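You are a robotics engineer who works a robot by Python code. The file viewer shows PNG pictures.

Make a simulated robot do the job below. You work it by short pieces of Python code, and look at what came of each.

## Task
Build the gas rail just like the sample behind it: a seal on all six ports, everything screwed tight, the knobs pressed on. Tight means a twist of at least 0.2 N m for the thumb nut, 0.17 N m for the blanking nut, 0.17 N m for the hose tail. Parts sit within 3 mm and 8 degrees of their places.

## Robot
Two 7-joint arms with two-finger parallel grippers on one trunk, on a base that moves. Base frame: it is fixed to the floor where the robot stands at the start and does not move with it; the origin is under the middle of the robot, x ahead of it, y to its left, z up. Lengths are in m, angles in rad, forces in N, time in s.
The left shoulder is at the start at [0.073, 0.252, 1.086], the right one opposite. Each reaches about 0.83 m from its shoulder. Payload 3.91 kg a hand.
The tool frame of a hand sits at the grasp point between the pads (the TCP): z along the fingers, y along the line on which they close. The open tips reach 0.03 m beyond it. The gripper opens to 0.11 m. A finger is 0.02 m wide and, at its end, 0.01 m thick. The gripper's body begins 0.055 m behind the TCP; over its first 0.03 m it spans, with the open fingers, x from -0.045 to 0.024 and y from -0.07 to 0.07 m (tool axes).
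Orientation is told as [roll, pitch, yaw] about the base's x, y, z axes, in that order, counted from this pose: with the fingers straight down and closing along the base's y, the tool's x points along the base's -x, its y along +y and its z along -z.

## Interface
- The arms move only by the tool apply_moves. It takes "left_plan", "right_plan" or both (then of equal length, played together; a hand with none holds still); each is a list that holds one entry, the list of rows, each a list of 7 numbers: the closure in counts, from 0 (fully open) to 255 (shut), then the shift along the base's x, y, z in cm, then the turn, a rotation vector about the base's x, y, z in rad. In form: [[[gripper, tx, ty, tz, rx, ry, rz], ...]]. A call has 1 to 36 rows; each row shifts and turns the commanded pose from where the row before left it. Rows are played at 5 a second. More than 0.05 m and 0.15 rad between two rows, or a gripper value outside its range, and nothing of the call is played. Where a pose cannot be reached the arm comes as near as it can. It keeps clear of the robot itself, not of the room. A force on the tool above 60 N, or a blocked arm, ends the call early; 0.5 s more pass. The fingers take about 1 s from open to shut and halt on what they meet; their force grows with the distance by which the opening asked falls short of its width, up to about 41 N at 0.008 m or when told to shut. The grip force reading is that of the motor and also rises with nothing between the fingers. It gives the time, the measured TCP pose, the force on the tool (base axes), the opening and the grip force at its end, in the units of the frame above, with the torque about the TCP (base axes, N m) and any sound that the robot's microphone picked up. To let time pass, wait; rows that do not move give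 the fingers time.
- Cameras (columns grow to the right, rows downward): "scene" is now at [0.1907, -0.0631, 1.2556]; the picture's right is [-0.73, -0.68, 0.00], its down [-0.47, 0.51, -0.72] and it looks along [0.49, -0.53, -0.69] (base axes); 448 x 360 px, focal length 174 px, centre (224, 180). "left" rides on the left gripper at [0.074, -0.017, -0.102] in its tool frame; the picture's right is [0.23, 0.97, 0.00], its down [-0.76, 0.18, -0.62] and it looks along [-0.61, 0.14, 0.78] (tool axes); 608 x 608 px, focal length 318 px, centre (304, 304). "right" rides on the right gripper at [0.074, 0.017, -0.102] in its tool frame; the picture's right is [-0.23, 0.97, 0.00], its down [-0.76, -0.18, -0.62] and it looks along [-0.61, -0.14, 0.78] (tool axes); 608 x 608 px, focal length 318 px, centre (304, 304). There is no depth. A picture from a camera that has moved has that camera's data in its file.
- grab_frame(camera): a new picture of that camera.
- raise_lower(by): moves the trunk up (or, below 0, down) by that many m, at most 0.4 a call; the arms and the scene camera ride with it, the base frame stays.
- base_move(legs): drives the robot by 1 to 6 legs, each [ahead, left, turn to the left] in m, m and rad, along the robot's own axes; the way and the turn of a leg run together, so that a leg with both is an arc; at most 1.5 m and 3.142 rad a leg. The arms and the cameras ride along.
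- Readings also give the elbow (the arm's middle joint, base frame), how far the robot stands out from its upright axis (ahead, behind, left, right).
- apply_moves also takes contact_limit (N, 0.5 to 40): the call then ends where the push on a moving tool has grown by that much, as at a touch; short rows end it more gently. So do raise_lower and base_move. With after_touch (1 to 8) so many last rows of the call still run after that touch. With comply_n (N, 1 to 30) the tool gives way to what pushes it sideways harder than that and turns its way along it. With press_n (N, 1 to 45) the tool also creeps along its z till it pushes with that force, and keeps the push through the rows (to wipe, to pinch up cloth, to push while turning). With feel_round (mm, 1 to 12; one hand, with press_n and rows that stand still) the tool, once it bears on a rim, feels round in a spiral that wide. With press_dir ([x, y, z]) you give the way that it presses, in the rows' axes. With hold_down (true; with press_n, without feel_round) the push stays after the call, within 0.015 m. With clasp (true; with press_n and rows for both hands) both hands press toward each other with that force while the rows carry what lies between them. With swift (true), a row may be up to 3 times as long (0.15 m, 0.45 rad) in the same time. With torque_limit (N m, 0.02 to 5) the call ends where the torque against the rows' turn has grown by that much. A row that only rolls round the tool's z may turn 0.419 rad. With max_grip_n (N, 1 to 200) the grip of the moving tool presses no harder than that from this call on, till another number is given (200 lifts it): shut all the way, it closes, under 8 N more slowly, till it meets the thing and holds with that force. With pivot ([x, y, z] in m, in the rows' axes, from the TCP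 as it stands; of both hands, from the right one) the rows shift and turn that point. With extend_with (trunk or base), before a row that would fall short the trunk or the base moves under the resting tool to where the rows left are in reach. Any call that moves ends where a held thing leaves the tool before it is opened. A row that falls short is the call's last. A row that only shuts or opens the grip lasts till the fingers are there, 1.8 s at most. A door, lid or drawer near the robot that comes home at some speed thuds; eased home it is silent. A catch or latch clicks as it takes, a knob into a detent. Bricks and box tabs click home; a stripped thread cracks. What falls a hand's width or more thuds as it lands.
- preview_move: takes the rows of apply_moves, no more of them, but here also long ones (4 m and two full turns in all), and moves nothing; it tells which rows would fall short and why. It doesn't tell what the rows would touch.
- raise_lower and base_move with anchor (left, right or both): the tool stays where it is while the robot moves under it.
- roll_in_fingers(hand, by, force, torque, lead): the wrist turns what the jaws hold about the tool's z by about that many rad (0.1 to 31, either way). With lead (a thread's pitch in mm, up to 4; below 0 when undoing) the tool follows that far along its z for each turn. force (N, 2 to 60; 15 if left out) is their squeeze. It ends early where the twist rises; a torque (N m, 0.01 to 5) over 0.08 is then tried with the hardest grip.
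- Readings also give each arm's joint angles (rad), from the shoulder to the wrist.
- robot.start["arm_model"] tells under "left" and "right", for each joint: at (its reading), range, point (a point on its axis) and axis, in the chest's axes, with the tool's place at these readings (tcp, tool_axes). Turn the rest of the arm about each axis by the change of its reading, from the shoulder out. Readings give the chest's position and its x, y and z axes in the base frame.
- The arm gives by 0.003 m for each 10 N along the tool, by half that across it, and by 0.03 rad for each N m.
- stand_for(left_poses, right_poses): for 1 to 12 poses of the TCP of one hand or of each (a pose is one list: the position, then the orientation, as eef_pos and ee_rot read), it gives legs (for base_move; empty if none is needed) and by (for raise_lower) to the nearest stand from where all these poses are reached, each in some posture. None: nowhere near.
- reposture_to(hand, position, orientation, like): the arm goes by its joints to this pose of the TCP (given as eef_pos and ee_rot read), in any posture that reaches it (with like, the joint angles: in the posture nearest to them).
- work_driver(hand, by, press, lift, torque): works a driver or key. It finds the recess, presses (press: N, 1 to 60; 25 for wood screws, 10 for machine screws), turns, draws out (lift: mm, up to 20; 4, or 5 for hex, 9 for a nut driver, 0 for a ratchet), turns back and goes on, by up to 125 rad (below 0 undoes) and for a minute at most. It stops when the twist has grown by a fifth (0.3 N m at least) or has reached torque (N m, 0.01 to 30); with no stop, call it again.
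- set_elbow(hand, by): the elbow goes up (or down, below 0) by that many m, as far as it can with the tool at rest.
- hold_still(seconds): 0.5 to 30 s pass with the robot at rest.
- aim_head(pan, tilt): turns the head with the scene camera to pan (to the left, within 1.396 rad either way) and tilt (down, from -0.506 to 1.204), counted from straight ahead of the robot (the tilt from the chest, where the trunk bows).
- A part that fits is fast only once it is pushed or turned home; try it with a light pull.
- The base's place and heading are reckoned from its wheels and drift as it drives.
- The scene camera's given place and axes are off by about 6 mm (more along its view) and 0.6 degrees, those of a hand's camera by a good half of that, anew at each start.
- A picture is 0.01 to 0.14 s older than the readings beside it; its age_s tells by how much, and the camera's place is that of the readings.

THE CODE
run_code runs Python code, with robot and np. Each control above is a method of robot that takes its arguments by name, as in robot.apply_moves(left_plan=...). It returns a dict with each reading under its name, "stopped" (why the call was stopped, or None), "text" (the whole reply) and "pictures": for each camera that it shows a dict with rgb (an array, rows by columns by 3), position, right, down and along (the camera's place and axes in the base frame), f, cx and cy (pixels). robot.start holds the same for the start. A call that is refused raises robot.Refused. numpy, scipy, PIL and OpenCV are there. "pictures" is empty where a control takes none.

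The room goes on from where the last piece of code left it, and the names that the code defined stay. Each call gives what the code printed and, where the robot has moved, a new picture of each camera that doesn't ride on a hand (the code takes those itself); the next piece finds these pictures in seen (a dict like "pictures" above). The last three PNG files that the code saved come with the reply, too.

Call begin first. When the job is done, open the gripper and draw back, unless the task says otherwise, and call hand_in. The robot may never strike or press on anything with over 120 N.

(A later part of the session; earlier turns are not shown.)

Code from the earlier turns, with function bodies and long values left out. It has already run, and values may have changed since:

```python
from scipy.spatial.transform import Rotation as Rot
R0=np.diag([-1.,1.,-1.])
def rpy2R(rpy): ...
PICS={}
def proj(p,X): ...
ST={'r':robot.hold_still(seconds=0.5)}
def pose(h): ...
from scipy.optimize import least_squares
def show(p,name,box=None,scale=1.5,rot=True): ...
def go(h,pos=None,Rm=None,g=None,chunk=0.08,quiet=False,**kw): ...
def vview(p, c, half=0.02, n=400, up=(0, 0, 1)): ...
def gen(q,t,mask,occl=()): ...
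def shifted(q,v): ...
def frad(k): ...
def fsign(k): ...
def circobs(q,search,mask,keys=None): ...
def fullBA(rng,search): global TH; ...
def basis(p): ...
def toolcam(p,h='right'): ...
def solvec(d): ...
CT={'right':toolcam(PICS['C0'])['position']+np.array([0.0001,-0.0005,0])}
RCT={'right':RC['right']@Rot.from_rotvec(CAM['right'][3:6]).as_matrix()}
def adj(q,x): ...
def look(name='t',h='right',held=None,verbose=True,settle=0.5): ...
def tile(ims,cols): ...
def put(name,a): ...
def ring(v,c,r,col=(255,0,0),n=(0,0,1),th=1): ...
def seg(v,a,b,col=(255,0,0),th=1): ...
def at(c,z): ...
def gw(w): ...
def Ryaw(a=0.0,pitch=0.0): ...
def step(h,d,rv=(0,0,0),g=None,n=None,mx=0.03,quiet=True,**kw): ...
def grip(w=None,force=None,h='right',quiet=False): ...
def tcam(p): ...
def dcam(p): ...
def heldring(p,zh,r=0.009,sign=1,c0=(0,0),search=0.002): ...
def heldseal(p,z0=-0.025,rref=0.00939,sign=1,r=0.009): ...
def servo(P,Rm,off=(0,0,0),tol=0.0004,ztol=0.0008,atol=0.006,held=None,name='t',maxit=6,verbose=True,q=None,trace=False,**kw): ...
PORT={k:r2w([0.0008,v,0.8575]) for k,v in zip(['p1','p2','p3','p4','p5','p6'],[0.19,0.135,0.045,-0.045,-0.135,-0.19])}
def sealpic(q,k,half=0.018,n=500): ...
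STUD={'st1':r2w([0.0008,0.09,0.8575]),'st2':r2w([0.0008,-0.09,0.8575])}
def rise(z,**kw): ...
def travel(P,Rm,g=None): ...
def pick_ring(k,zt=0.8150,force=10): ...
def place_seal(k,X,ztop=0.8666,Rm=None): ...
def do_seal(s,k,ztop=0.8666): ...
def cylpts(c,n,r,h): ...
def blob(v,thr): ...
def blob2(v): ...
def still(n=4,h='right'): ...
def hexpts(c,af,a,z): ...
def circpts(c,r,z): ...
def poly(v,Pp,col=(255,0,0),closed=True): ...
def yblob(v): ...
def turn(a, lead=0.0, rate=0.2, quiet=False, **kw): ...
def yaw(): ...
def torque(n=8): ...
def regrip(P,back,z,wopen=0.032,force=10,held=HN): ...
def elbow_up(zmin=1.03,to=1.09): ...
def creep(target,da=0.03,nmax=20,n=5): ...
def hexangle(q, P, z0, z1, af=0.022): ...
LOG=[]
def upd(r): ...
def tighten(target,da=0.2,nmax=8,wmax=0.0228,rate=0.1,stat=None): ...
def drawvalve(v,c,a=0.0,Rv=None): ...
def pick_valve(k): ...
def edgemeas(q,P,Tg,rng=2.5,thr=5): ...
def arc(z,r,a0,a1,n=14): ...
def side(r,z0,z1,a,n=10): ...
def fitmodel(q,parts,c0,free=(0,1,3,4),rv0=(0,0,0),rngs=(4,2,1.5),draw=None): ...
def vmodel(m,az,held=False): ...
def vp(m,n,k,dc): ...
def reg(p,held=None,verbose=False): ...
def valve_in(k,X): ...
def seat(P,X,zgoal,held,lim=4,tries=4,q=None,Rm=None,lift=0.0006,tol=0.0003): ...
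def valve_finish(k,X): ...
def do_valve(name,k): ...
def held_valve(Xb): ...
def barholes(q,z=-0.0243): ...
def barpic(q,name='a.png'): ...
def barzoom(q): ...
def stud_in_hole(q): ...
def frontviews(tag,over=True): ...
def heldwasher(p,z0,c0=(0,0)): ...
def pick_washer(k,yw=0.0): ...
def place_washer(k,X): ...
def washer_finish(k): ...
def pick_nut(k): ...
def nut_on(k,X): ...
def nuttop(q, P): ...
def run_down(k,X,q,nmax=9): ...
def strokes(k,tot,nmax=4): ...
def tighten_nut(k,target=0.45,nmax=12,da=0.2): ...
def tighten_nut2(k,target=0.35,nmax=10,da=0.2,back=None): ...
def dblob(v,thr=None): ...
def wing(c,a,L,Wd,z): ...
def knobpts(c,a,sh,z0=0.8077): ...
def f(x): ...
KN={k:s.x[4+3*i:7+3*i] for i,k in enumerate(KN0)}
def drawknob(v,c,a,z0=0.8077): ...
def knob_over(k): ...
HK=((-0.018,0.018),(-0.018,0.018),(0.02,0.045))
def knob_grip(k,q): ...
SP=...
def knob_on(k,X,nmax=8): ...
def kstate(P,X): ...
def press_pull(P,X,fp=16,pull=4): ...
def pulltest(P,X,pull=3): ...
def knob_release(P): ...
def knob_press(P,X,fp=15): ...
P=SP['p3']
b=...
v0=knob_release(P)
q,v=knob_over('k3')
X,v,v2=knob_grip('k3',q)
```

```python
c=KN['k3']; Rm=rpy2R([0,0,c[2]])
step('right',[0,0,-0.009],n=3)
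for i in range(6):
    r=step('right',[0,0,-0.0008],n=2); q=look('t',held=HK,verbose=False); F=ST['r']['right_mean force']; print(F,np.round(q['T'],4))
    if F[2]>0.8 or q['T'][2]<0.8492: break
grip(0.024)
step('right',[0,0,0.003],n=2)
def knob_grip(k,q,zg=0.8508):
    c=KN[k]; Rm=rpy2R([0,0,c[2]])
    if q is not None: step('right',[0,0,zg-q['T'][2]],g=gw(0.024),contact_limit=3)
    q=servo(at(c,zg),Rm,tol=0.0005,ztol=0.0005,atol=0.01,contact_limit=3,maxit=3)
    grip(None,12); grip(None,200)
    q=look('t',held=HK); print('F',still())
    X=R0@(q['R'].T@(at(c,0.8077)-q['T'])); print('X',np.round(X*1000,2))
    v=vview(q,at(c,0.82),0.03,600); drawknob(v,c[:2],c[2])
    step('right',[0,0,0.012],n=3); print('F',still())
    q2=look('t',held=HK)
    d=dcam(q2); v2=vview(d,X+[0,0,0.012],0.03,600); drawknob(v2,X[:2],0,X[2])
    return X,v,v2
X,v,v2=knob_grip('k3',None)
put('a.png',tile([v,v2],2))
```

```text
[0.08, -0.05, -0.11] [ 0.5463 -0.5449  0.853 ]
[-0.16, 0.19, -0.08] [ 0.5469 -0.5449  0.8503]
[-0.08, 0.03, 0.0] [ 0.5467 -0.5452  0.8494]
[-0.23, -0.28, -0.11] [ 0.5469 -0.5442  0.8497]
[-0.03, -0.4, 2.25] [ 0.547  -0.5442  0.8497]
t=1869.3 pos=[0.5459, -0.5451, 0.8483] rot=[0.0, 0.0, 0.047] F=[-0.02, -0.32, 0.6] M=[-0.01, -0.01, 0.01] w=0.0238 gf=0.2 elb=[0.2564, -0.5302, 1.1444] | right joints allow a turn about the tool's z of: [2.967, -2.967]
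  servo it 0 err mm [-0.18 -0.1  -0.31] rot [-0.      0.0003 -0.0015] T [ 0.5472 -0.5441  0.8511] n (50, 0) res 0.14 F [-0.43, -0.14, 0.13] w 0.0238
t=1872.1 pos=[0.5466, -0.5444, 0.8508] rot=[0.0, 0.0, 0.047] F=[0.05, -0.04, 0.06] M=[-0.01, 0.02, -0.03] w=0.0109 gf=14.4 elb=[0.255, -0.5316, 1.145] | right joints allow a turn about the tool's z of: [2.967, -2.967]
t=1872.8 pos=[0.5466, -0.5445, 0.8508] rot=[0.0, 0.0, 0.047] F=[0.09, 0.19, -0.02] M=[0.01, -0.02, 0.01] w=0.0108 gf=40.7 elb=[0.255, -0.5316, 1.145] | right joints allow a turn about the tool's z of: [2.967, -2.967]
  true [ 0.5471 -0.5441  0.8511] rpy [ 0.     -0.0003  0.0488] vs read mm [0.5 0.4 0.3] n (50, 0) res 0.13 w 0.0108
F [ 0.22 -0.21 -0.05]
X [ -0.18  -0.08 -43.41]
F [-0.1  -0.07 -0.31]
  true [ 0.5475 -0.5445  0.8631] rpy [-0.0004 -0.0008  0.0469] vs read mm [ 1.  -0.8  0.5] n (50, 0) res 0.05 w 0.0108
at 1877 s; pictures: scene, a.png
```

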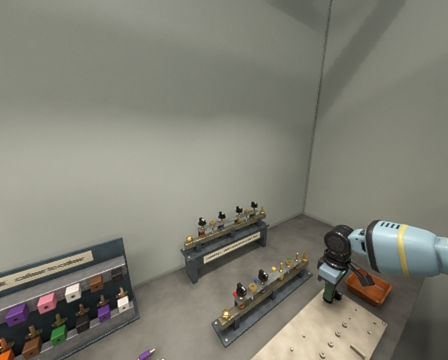

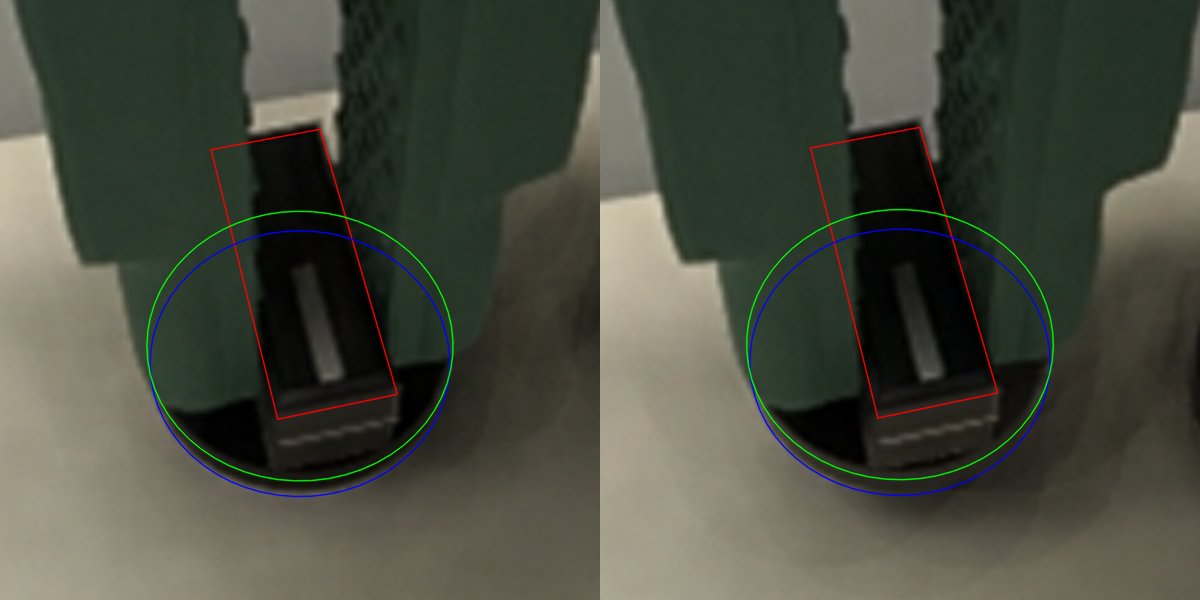

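```python
X[0]+=0.0006; X[1]=0.0
P=SP['p4']; q=knob_on('p4',X)
b=q['T']+q['R']@R0@X
if b[2]<0.916:
    q,b,snd=knob_press(P,X); print(snd)
    ok,q=pulltest(P,X); print(ok)
```

```text
servo it 1 err mm [0.16 0.19 0.46] rot [0.0014 0.0015 0.0037] T [ 0.6708 -0.4521  0.9789] n (280, 1) res 0.07 F [-0.4, 0.1, 0.01] w 0.0108
  servo it 6 err mm [0.12 0.42 0.81] rot [-0.0002  0.0009  0.0032] T [ 0.6709 -0.4524  0.9696] n (275, 2) res 0.07 F [0.49, -0.19, -0.27] w 0.0108
0 False [-0.12, 0.07, -0.15] [-0.4   0.83] z 0.9250
1 False [-0.1, -0.24, -0.21] [-0.35  1.09] z 0.9226
2 False [-0.28, 0.48, -0.14] [-0.13 -0.47] z 0.9205
3 False [0.05, -0.12, -0.11] [-0.05 -0.32] z 0.9194
4 False [-0.5, 0.18, 0.28] [ 0.16 -0.23] z 0.9176
5 False [0.12, -0.21, -0.55] [0.31 0.03] z 0.9153
6 False [-0.15, -0.3, 0.24] [ 0.41 -0.01] z 0.9131
7 False [-0.27, 0.11, 0.09] [-0.43  0.41] z 0.9111
F [0.16, -0.17, 0.24] xy [-0.29 -0.33] z 0.9112 yaw 0.001 w 0.0108
  NOTE 1900.3 ['heard: snap']
F [1.55, 1.82, 4.62] xy [-0.19  0.36] z 0.9113 yaw -0.002 w 0.0108
F [1.24, 1.21, 5.9] xy [-0.21  0.34] z 0.9113 yaw -0.002 w 0.0108
F [-0.04, 0.16, 5.87] xy [-0.19  0.35] z 0.9113 yaw -0.002 w 0.0108
F [1.38, 1.08, 9.63] xy [-0.22  0.35] z 0.9113 yaw -0.002 w 0.0108
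F [0.79, 1.47, 9.44] xy [-0.23  0.34] z 0.9113 yaw -0.002 w 0.0108
F [-0.12, -0.56, 11.91] xy [-0.27 -0.07] z 0.9115 yaw -0.002 w 0.0108
F [-0.28, -0.67, 13.45] xy [-0.26 -0.04] z 0.9115 yaw -0.002 w 0.0108
F [-0.23, -0.59, 15.06] xy [-0.26 -0.05] z 0.9115 yaw -0.004 w 0.0108
[(1900.3, ['heard: snap'])]
F [-0.26, -0.31, 4.84] xy [-0.22 -0.05] z 0.9114 yaw -0.002 w 0.0108
F [0.03, 0.09, 3.21] xy [-0.21 -0.07] z 0.9114 yaw -0.002 w 0.0108
F [-0.18, -0.38, 1.94] xy [-0.01  0.06] z 0.9112 yaw -0.002 w 0.0108
F [0.45, 0.25, 0.06] xy [-0.01  0.07] z 0.9113 yaw -0.002 w 0.0108
F [-0.04, 0.35, -2.26] xy [-0.    0.08] z 0.9113 yaw -0.002 w 0.0108
F [-0.63, 0.09, -3.6] xy [0.   0.07] z 0.9113 yaw -0.002 w 0.0108
F [-0.39, 0.13, -2.66] xy [0.01 0.06] z 0.9113 yaw -0.002 w 0.0108
F [-0.47, 0.12, -0.54] xy [0.02 0.06] z 0.9113 yaw -0.002 w 0.0108
True
at 1917 s; pictures: scene, a.png
```

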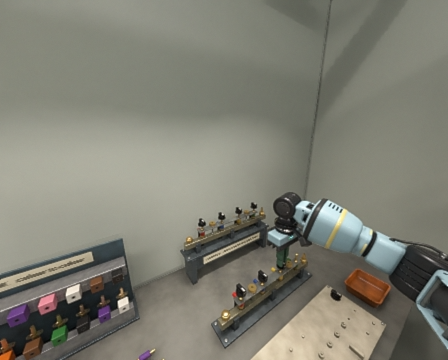

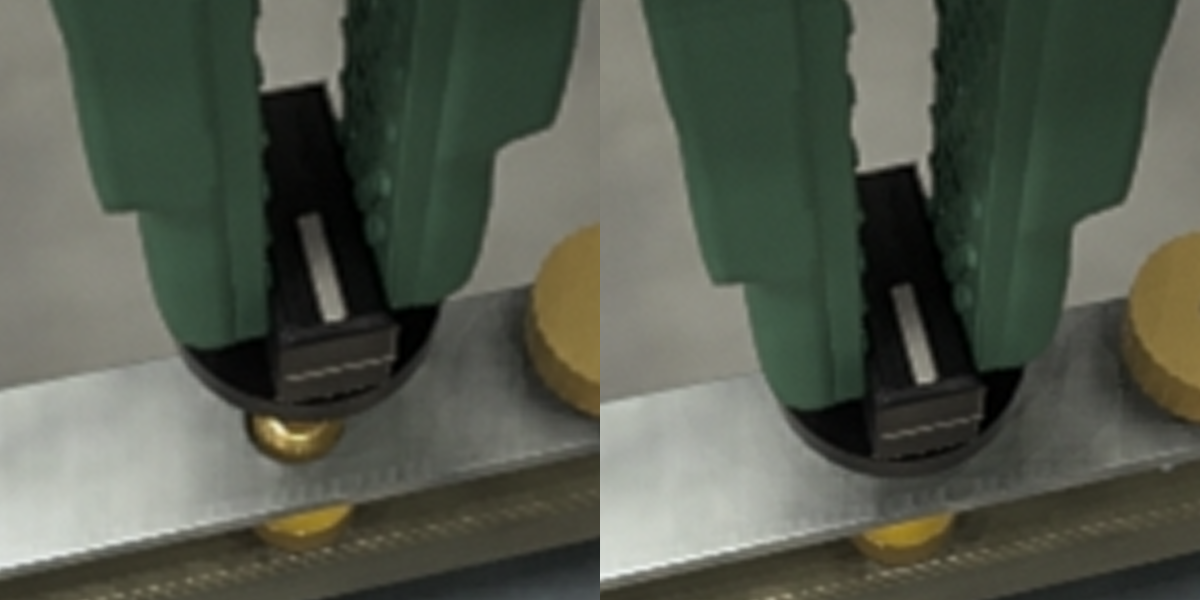

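```python
v0=knob_release(P)
q,v=knob_over('k4')
X,v1,v2=knob_grip('k4',q)
put('a.png',tile([v0,v,v1,v2],2))
```

```text
true [ 0.6704 -0.4521  0.9843] rpy [ 0.0006  0.001  -0.0017] vs read mm [1.6 1.1 0.2] n (280, 2) res 0.09 w 0.0318
  servo it 6 err mm [-0.06  0.55  0.62] rot [-0.0005  0.0026  0.0016] T [ 0.5409 -0.5939  0.8674] n (43, 0) res 0.12 F [-0.39, -0.23, 0.57] w 0.0318
  servo it 3 err mm [ 0.36 -0.61  0.15] rot [-0.0011 -0.001   0.0037] T [ 0.5405 -0.5927  0.8507] n (40, 0) res 0.06 F [0.19, 0.23, 0.14] w 0.0236
t=1936.4 pos=[0.5395, -0.5937, 0.8501] rot=[-0.001, 0.0, 0.0] F=[-0.07, -0.02, 0.12] M=[0.0, 0.0, 0.01] w=0.0112 gf=13.1 elb=[0.2574, -0.5324, 1.1484] | right joints allow a turn about the tool's z of: [2.967, -2.793]
t=1937.1 pos=[0.5395, -0.5937, 0.8501] rot=[-0.001, 0.0, 0.0] F=[0.05, 0.03, 0.18] M=[0.01, 0.02, 0.0] w=0.0109 gf=36.5 elb=[0.2574, -0.5324, 1.1484] | right joints allow a turn about the tool's z of: [2.967, -2.793]
  true [ 0.5404 -0.5929  0.851 ] rpy [ 0.0006  0.0006 -0.0016] vs read mm [0.9 0.8 0.9] n (41, 0) res 0.05 w 0.0109
F [ 0.07  0.39 -0.06]
X [  0.44  -0.46 -43.31]
F [-0.38  0.03  0.06]
  true [ 0.5406 -0.593   0.8638] rpy [ 0.0015 -0.001  -0.0022] vs read mm [1.1 1.4 0.1] n (40, 0) res 0.10 w 0.0109
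at 1941 s; pictures: scene, a.png
```

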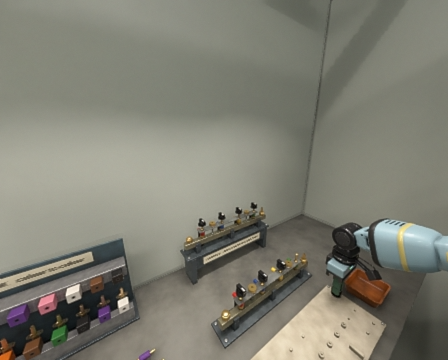

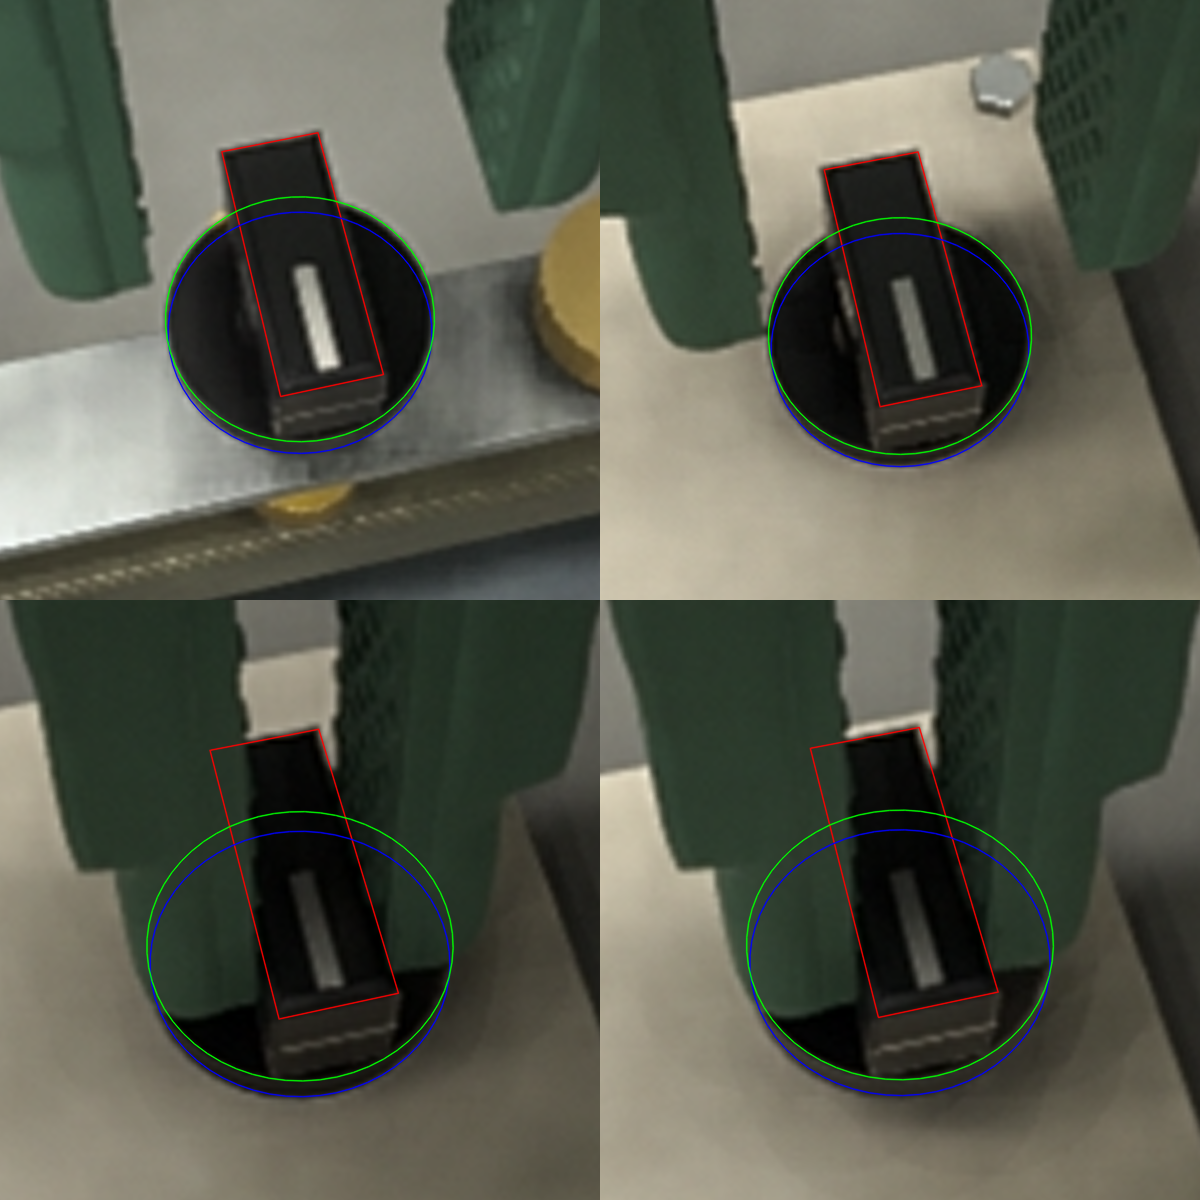

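```python
X[1]=-0.0001
P=SP['p5']; q=knob_on('p5',X)
b=q['T']+q['R']@R0@X
if b[2]<0.916:
    q,b,snd=knob_press(P,X); print(snd)
    ok,q=pulltest(P,X); print(ok)
```

```text
servo it 1 err mm [-0.73  0.75  0.75] rot [-0.0005 -0.0013  0.0034] T [ 0.672  -0.5428  0.9786] n (221, 2) res 0.10 F [-0.04, -0.24, 0.03] w 0.0109
  servo it 3 err mm [ 0.2   0.26 -0.21] rot [-0.0018 -0.0013  0.0033] T [ 0.671  -0.5424  0.9705] n (220, 2) res 0.11 F [-0.06, 0.39, -0.18] w 0.0109
0 False [-0.1, 0.07, 0.18] [0.12 0.55] z 0.9253
1 False [-0.09, -0.02, 0.12] [0.17 0.53] z 0.9242
2 False [0.14, 0.1, -0.52] [0.48 0.13] z 0.9219
3 False [0.21, 0.1, -0.19] [0.37 0.13] z 0.9194
4 False [0.15, 0.02, 0.15] [0.44 0.21] z 0.9183
5 False [1.64, -2.21, 0.61] [-0.35  0.26] z 0.9166
6 False [0.39, 1.11, -0.2] [-0.34 -0.35] z 0.9144
7 False [0.04, 0.28, 0.2] [-0.44 -0.25] z 0.9126
F [0.33, -0.23, -0.12] xy [-0.36 -0.19] z 0.9114 yaw -0.002 w 0.0109
F [0.35, -0.11, 1.08] xy [-0.2 -0.2] z 0.9108 yaw -0.002 w 0.0109
F [0.08, -0.43, 2.46] xy [-0.24 -0.12] z 0.9108 yaw -0.002 w 0.0109
  NOTE 1962.9 ['heard: snap']
F [1.2, -0.62, 6.58] xy [0.06 0.1 ] z 0.9111 yaw -0.002 w 0.0109
F [2.84, -2.59, 8.42] xy [0.   0.16] z 0.9111 yaw -0.002 w 0.0109
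F [2.69, -1.91, 8.03] xy [-0.    0.17] z 0.9111 yaw -0.002 w 0.0109
F [3.12, -2.37, 9.89] xy [-0.02  0.2 ] z 0.9111 yaw -0.003 w 0.0109
F [3.27, -2.21, 11.58] xy [-0.11 -0.01] z 0.9111 yaw -0.003 w 0.0109
F [1.66, -1.12, 15.4] xy [-0.05 -0.02] z 0.9111 yaw -0.003 w 0.0109
[(1962.9, ['heard: snap'])]
F [2.64, -1.88, 3.67] xy [-0.02 -0.01] z 0.9112 yaw -0.002 w 0.0109
F [-0.2, 0.01, -0.04] xy [0.27 0.05] z 0.9110 yaw -0.002 w 0.0109
F [-0.29, -0.27, -0.45] xy [0.29 0.05] z 0.9110 yaw -0.002 w 0.0109
F [-0.31, 0.44, -3.01] xy [0.32 0.04] z 0.9110 yaw -0.002 w 0.0109
F [1.79, -1.55, -0.25] xy [0.25 0.08] z 0.9110 yaw -0.003 w 0.0109
True
at 1974 s; pictures: scene, a.png
```

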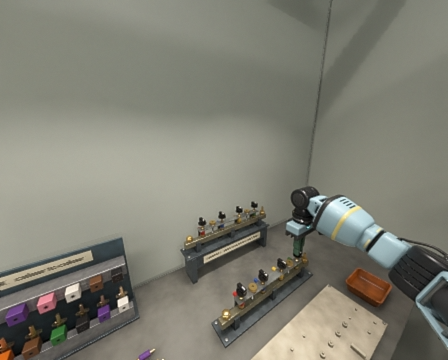

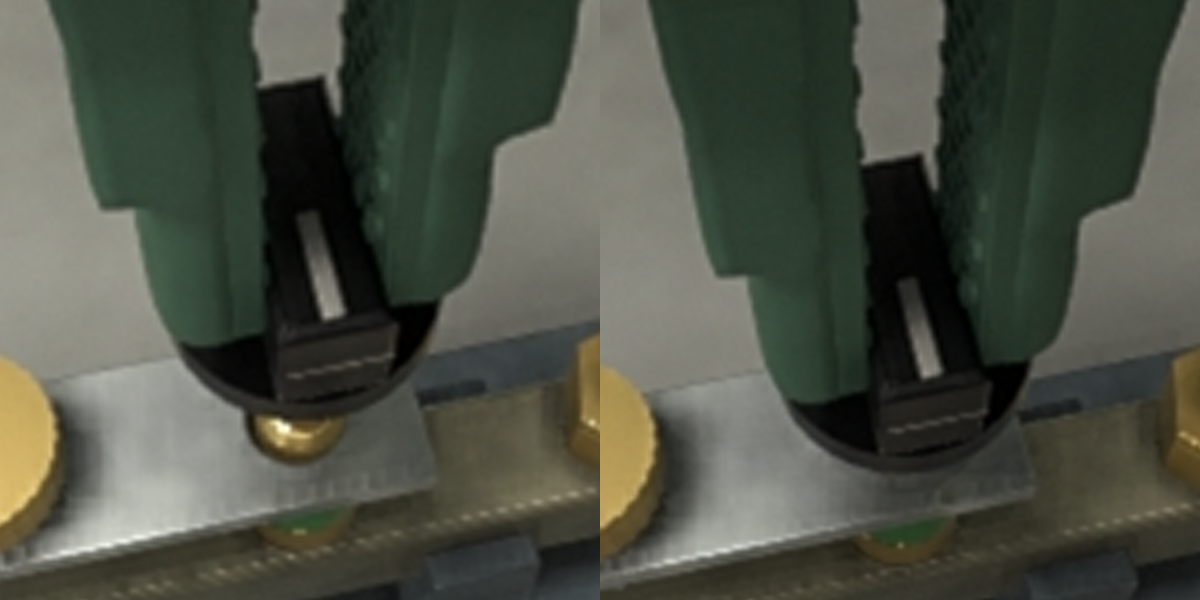

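```python
v0=knob_release(P)
rise(0.99)
im=frontviews('Z',False)
put('a.png',im); put('b.png',v0['rgb'])
for k in ['Sm1','Sm2','Sm3','Sm4']:
    p=PICS[k]; print(k,np.round(p['position'],3),np.round(p['along'],3))
```

```text
true [ 0.6705 -0.5418  0.9838] rpy [0.0001 0.001  0.0043] vs read mm [0.9 0.7 0.1] n (230, 2) res 0.12 w 0.032
  true [ 0.5995 -0.4888  0.9263] rpy [-0.0053 -0.7009  0.0024] vs read mm [ 0.1  1.4 -0.5] n (311, 0) res 0.26 w 0.1099
  true [ 0.5991 -0.3201  0.9245] rpy [ 0.0031 -0.6932  0.0054] vs read mm [-0.8  0.4 -0.6] n (355, 0) res 0.23 w 0.1099
Sm1 [ 0.637 -0.362  1.105] [ 0.977 -0.144 -0.158]
Sm2 [ 0.645 -0.253  1.118] [ 0.984 -0.142 -0.11 ]
Sm3 [ 0.706 -0.271  1.097] [ 0.988 -0.143 -0.058]
Sm4 [ 0.705 -0.453  1.093] [ 0.988 -0.14  -0.059]
at 1990 s; pictures: scene, a.png, b.png
```

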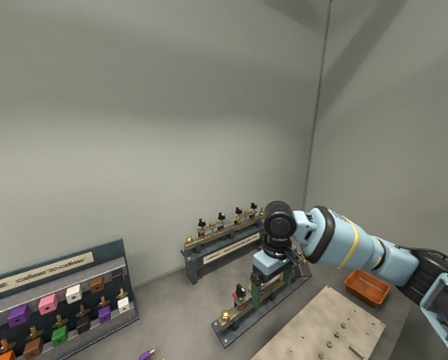

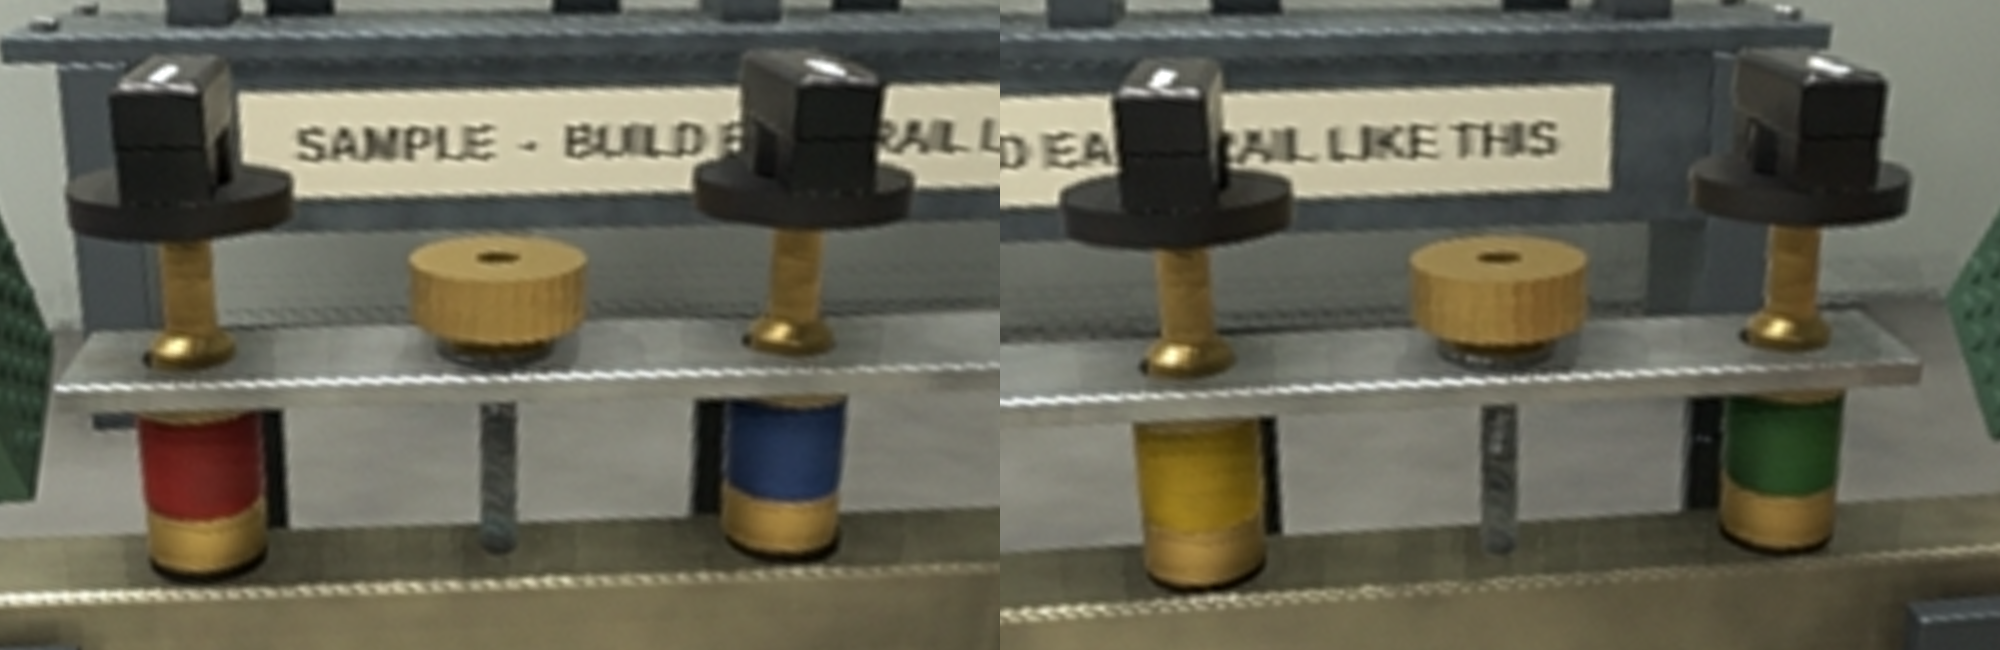

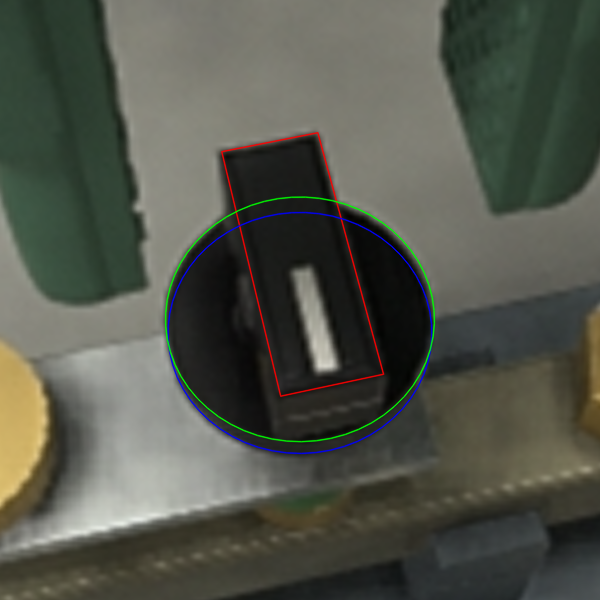

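```python
ims=[]
for k,y in [('Sm3',-0.317),('Sm4',-0.497)]:
    p=PICS[k]
    ims.append(vview(p,[0.905,y,1.0],0.085,1000))
SV=ims
put('a.png',np.hstack([v['rgb'] for v in ims]))
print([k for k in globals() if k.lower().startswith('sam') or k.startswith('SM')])
```

```text
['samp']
at 1990 s; pictures: a.png
```

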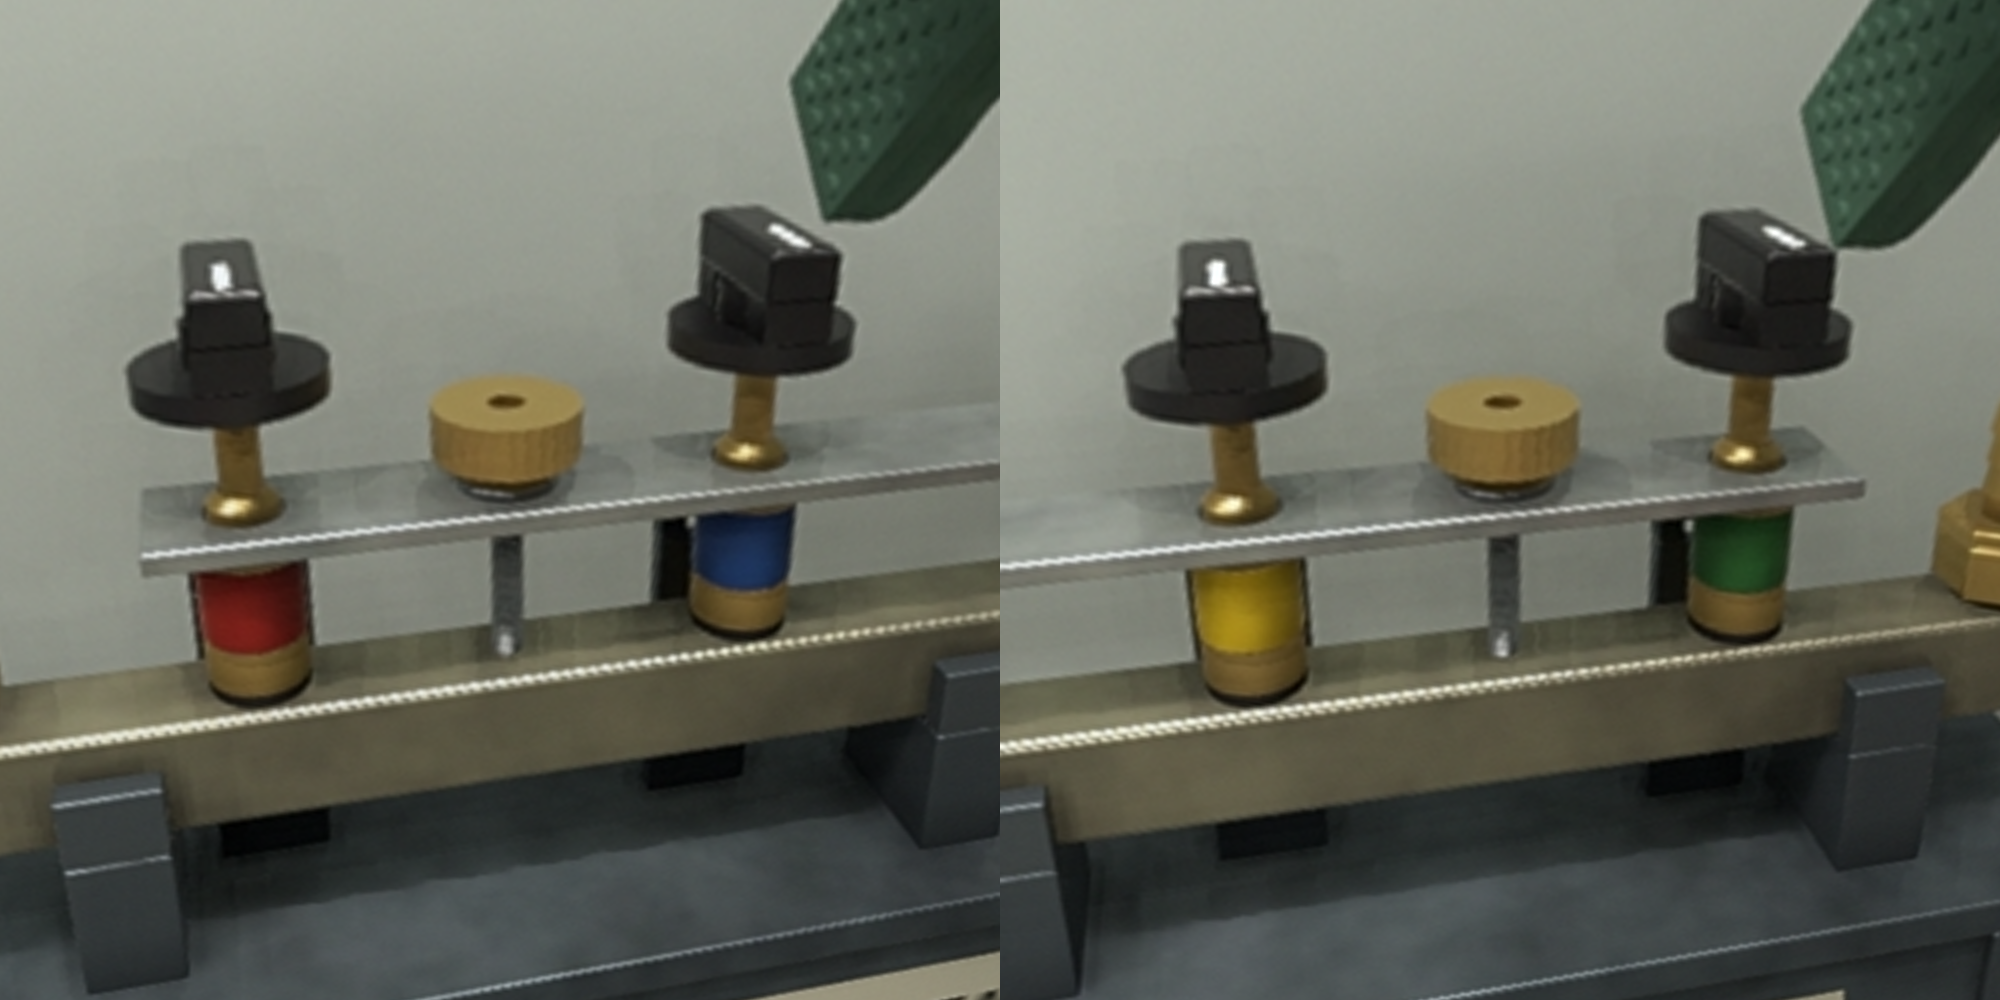

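```python
obs=[(SV[0],at(STUD['st1'],0.9045),(507,401)),(SV[1],at(STUD['st2'],0.9045),(502,401)),
     (SV[0],at(STUD['st1'],0.8575),(508,650)),(SV[1],at(STUD['st2'],0.8575),(502,653)),
     (SV[0],at(PORT['p2'],0.8575),(260,680)),(SV[0],at(PORT['p3'],0.8575),(738,615)),
     (SV[1],at(PORT['p4'],0.8575),(255,680)),(SV[1],at(PORT['p5'],0.8575),(735,620))]
s=least_squares(lambda d: np.concatenate([proj(v,X+d)-u for v,X,u in obs]),[0.233,0,0.11]); D=s.x; print(D,np.round(s.fun,1))
tg=[]
for k in ['Sm3','Sm4']:
    p=PICS[k]; Rc=np.stack([p['right'],p['down'],p['along']],1); Rm=Rc@RCT['right'].T; T=np.array(p['position'])-D-Rm@CT['right']
    print(np.round(T,3),np.round(Rm,2), 'tip',np.round(T+Rm[:,2]*0.03,3),'body low',np.round(T+Rm@[-0.045,0,-0.055],3),np.round(T+Rm@[-0.045,0,-0.2],3)); tg.append((T,Rm))
```

```text
[ 0.2354 -0.0014  0.1118] [-1.1  4.4  3.7  3.4 -2.6 -2.7  3.2 -5.1 -5.4 -1.6 -0.3  3.4 -1.  -3.4  3.6  1.2]
[ 0.599 -0.287  0.974] [[-0.66 -0.    0.75]
 [-0.    1.   -0.  ]
 [-0.75 -0.   -0.66]] tip [ 0.621 -0.287  0.954] body low [ 0.587 -0.287  1.044] [ 0.478 -0.286  1.14 ]
[ 0.598 -0.469  0.97 ] [[-0.66 -0.    0.75]
 [-0.    1.    0.  ]
 [-0.75 -0.   -0.66]] tip [ 0.621 -0.469  0.95 ] body low [ 0.587 -0.469  1.04 ] [ 0.477 -0.469  1.135]
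at 1990 s; pictures: none, as the robot has not moved
```

```python
rows=[]
for (T,Rm),sv,y in zip(tg,SV,[-0.317,-0.497]):
    go('right',[T[0],T[1],0.99],Rm,quiet=True,chunk=0.1); go('right',T,Rm,quiet=True)
    q=look('t')
    v=vview(q,np.array([0.905,y,1.0])-D,0.085,1000)
    rows.append(np.hstack([sv['rgb'][150:750],v['rgb'][150:750]]))
put('a.png',np.vstack(rows))
```

```text
true [ 0.6014 -0.2915  0.9876] rpy [ 0.003  -0.737  -0.0044] vs read mm [ 0.6  0.7 -0.4] n (261, 0) res 0.25 w 0.1099
  true [ 0.5992 -0.4663  0.9702] rpy [-0.0045 -0.8547  0.002 ] vs read mm [ 0.4  1.6 -0.4] n (257, 0) res 0.27 w 0.1099
at 1997 s; pictures: scene, a.png
```

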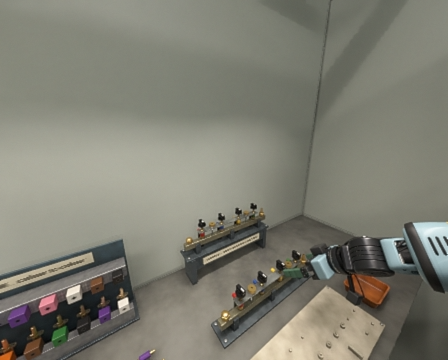

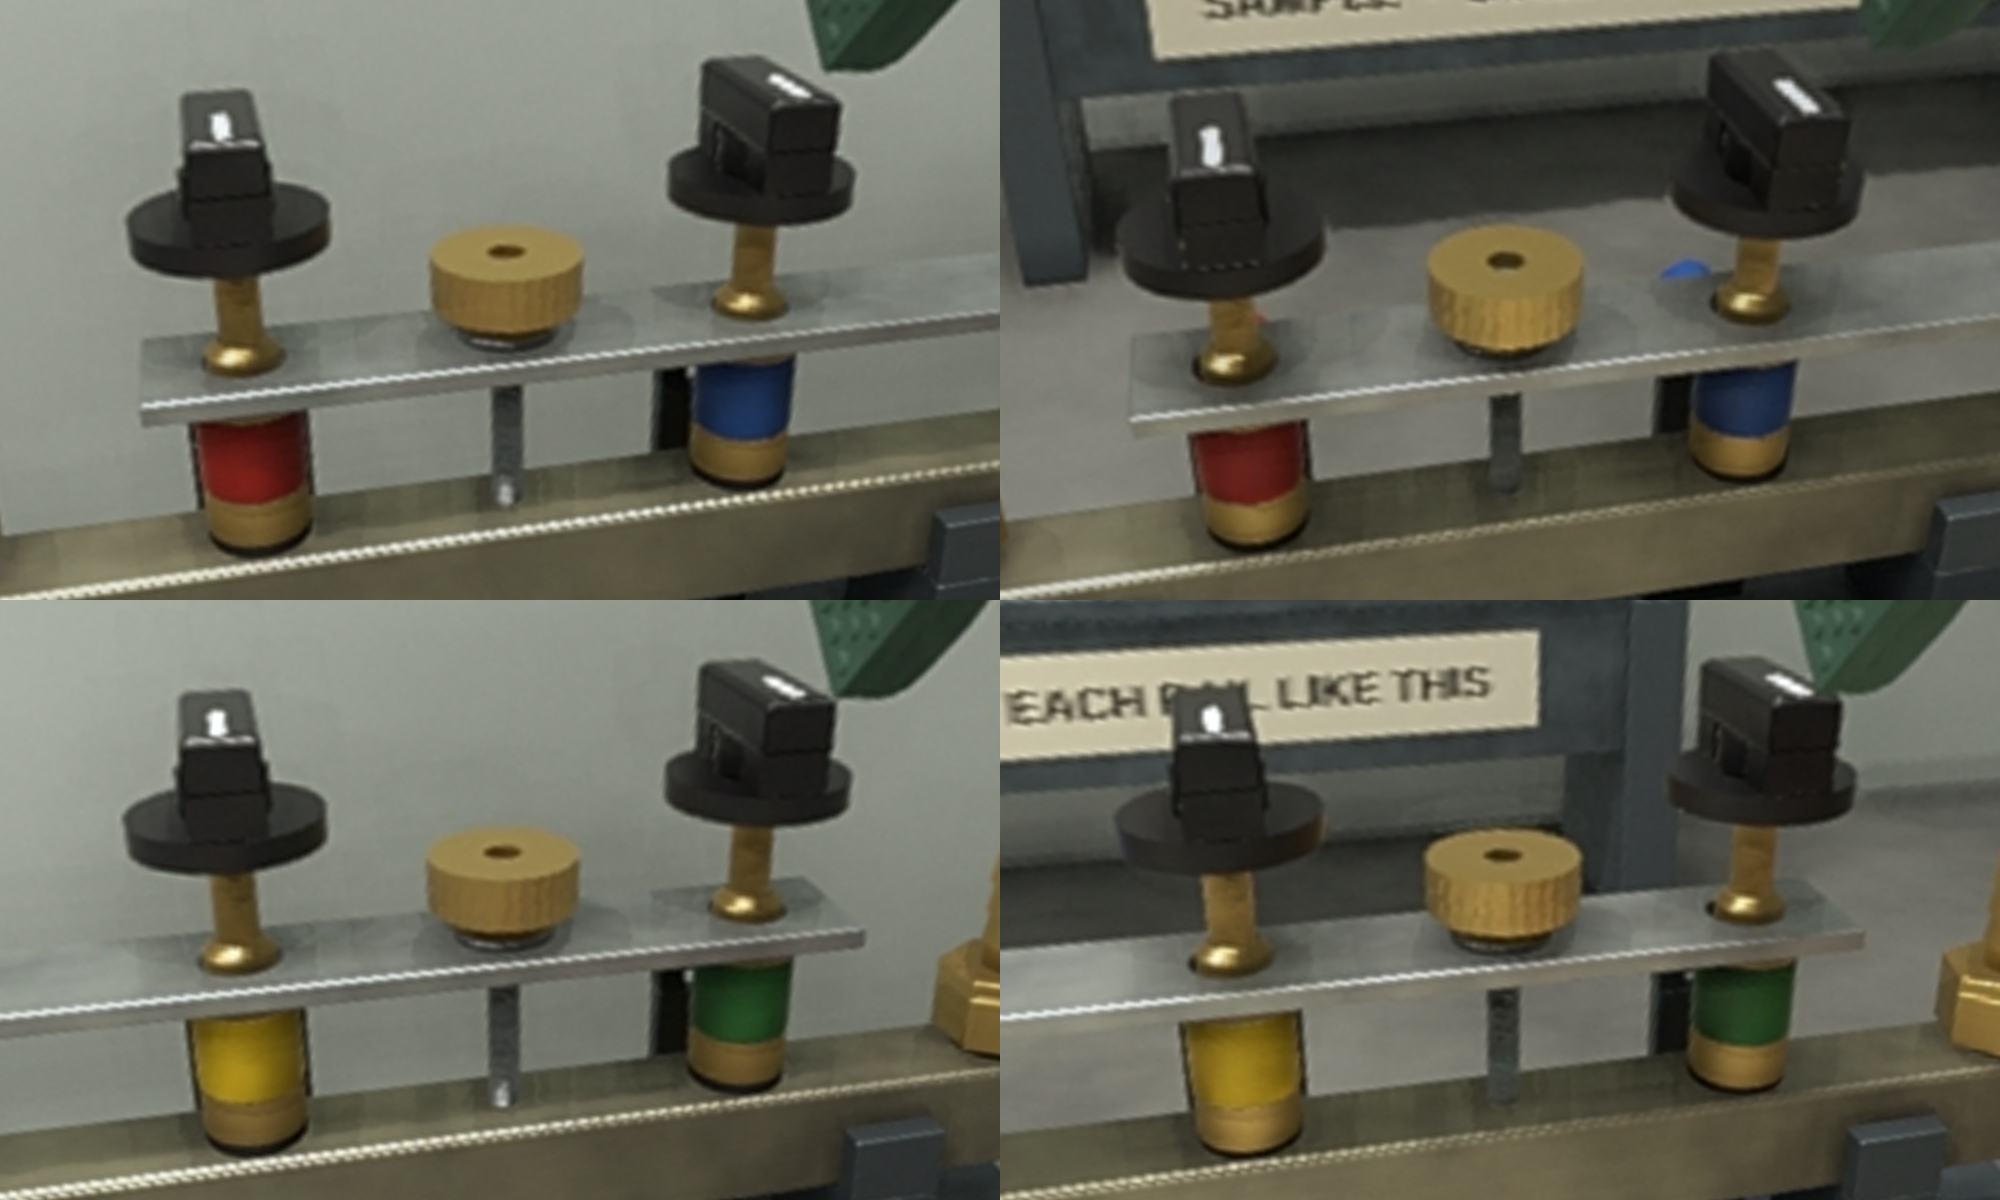

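```python
T,Rm=tg[0]; p0,Ra=pose('right'); d=(T-p0)*100; rv=Rot.from_matrix(Rm@Ra.T).as_rotvec()
r=robot.preview_move(right_plan=[[[0.0,*map(float,d),*map(float,rv)]]]); print(r['text'])
go('right',[0.60,-0.47,1.0],Ryaw(0),quiet=True,chunk=0.1)
ims=[]
for k,sm in [('p6','Sm4'),('p1','Sm3')]:
    P=PORT[k]
    go('right',[0.60,P[1]-0.0,0.99],Ryaw(0),quiet=True,chunk=0.15)
    go('right',[0.60,P[1]-0.0,0.95],Ryaw(0,-0.5),quiet=True,chunk=0.15); q=look('t')
    ims+= [vview(PICS[sm],at(P,0.872)+D,0.035,500),vview(q,at(P,0.872),0.035,500)]
    go('right',[0.60,P[1],1.0],Ryaw(0),quiet=True,chunk=0.15)
put('a.png',tile(ims[2:]+ims[:2],4))
go('right',[0.57,-0.42,1.12],Ryaw(0),quiet=True,chunk=0.15); q=look('fin'); show(q,'b.png',scale=2)
print(LOG)
```

```text
right hand would fall short: row 1 (row 1: joint 4 at its end (1 is at the shoulder); short by 0.029 m and 0.0 rad; the last pose is in reach with the trunk moved by 0.05 m; with extend_with the robot looks for a place from which the rows are in reach)
  true [ 0.6005 -0.5976  0.9499] rpy [-0.0026 -0.4962 -0.0018] vs read mm [ 2.3  0.6 -0.6] n (226, 1) res 0.23 w 0.1099
  true [ 0.5981 -0.2159  0.9499] rpy [ 0.0003 -0.5011  0.0044] vs read mm [-0.2  1.4 -0.4] n (299, 2) res 0.17 w 0.1099
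  true [ 0.5687 -0.4221  1.1202] rpy [-0.0069 -0.0008  0.0065] vs read mm [ 0.   0.6 -0.5] n (12, 3) res 0.15 w 0.1099
[(1761.2, ['heard: snap']), (1825.5, ['heard: snap']), (1900.3, ['heard: snap']), (1962.9, ['heard: snap'])]
at 2017 s; pictures: scene, a.png, b.png
```

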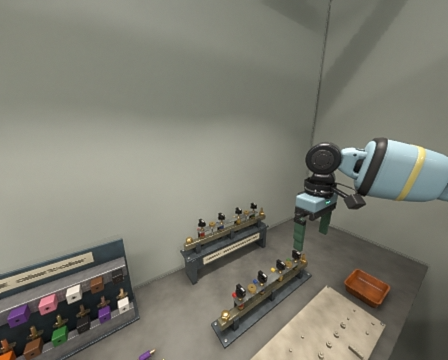

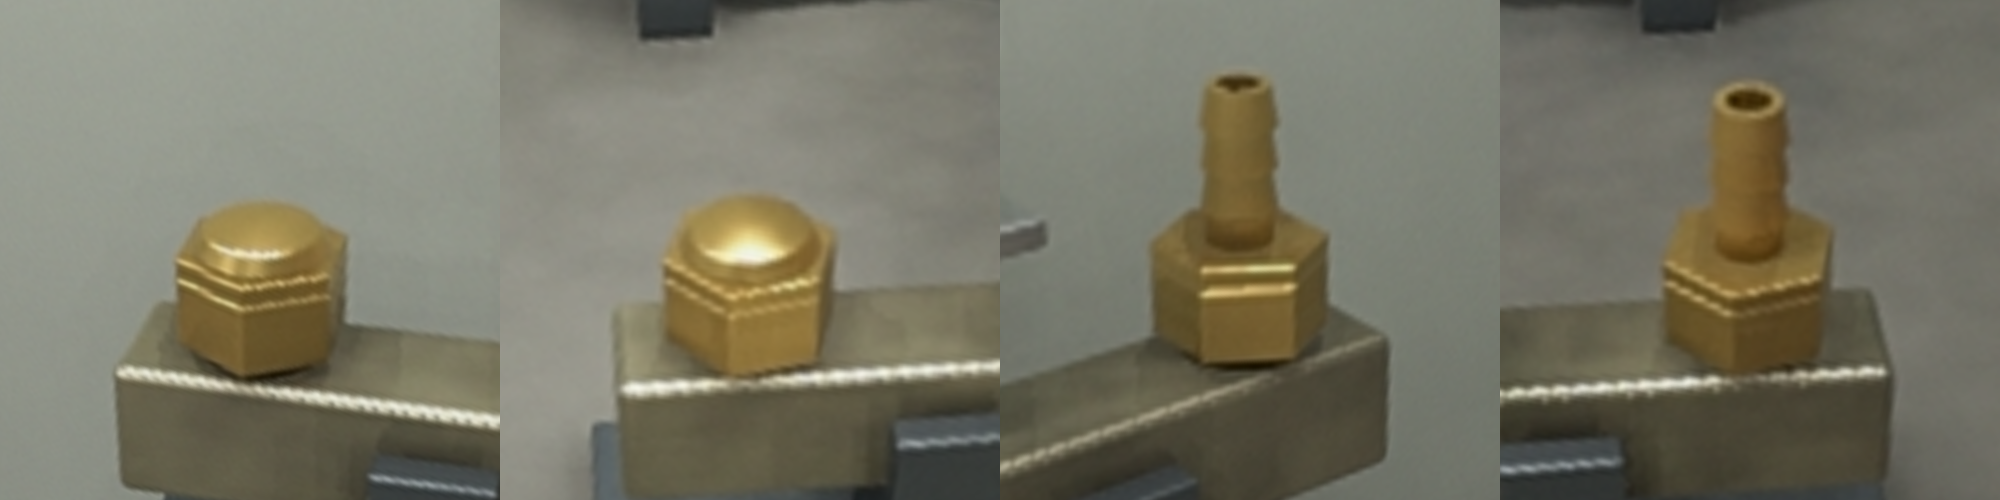

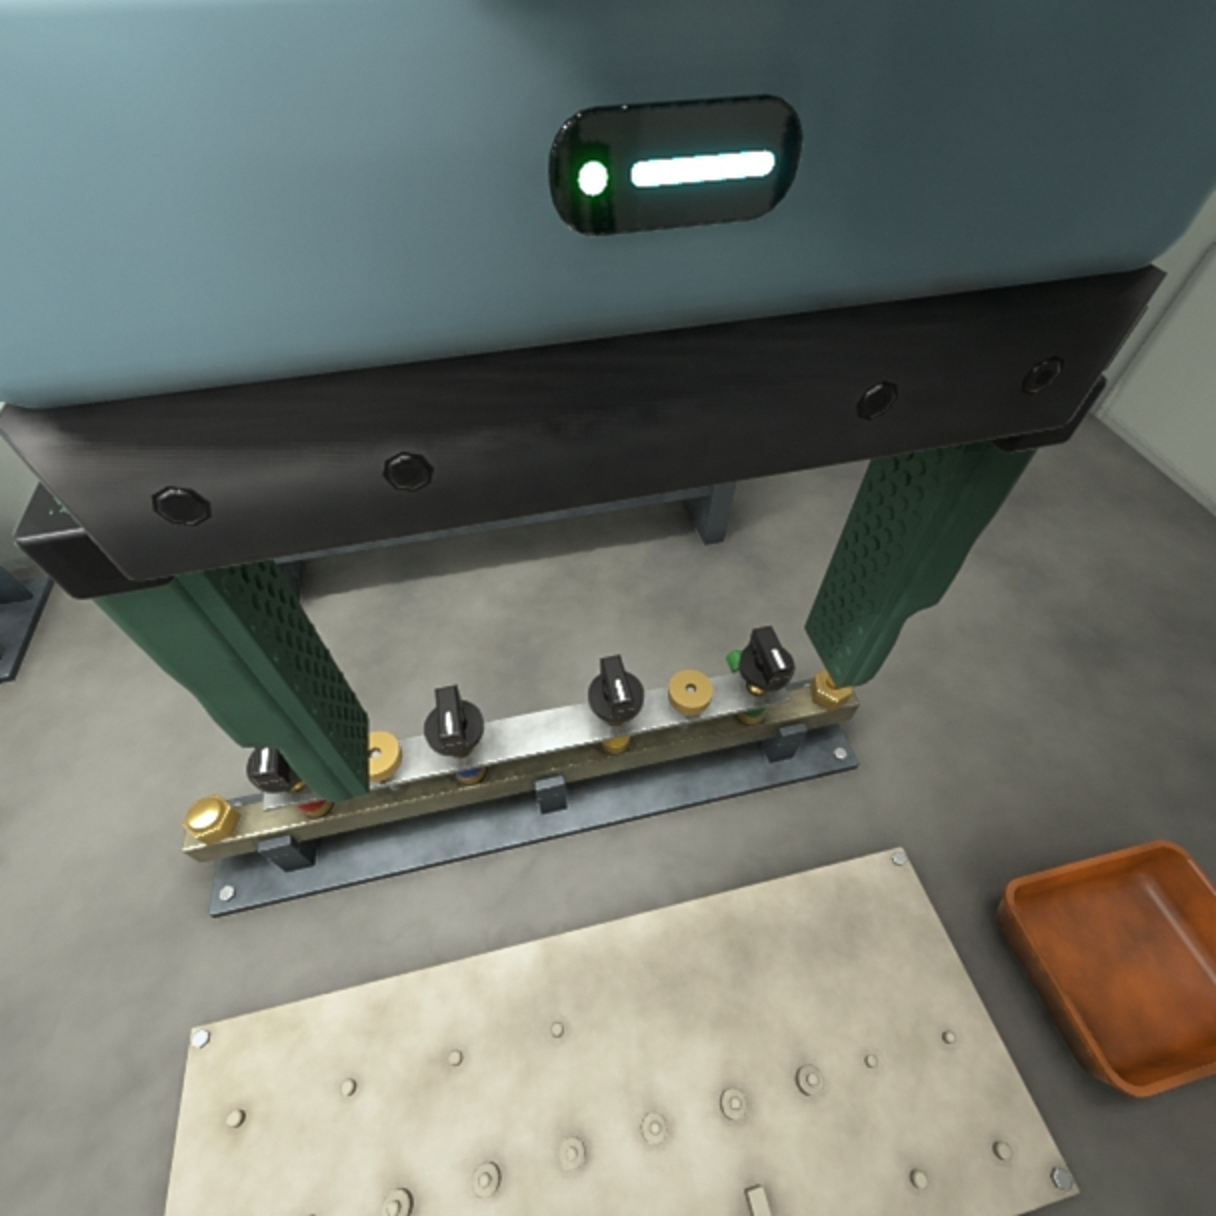

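```python
import types
for a in (1.57,-1.57):
    for k in ['st1','st2']:
        p0,Ra=pose('right'); d=(at(STUD[k],0.927)-p0)*100; rv=Rot.from_matrix(Ryaw(a)@Ra.T).as_rotvec()
        print(a,k,robot.preview_move(right_plan=[[[0.0,*map(float,d),*map(float,rv)]]])['text'])
```

```text
1.57 st1 every row is in reach
1.57 st2 every row is in reach
-1.57 st1 every row is in reach
-1.57 st2 every row is in reach
at 2017 s; pictures: scene
```

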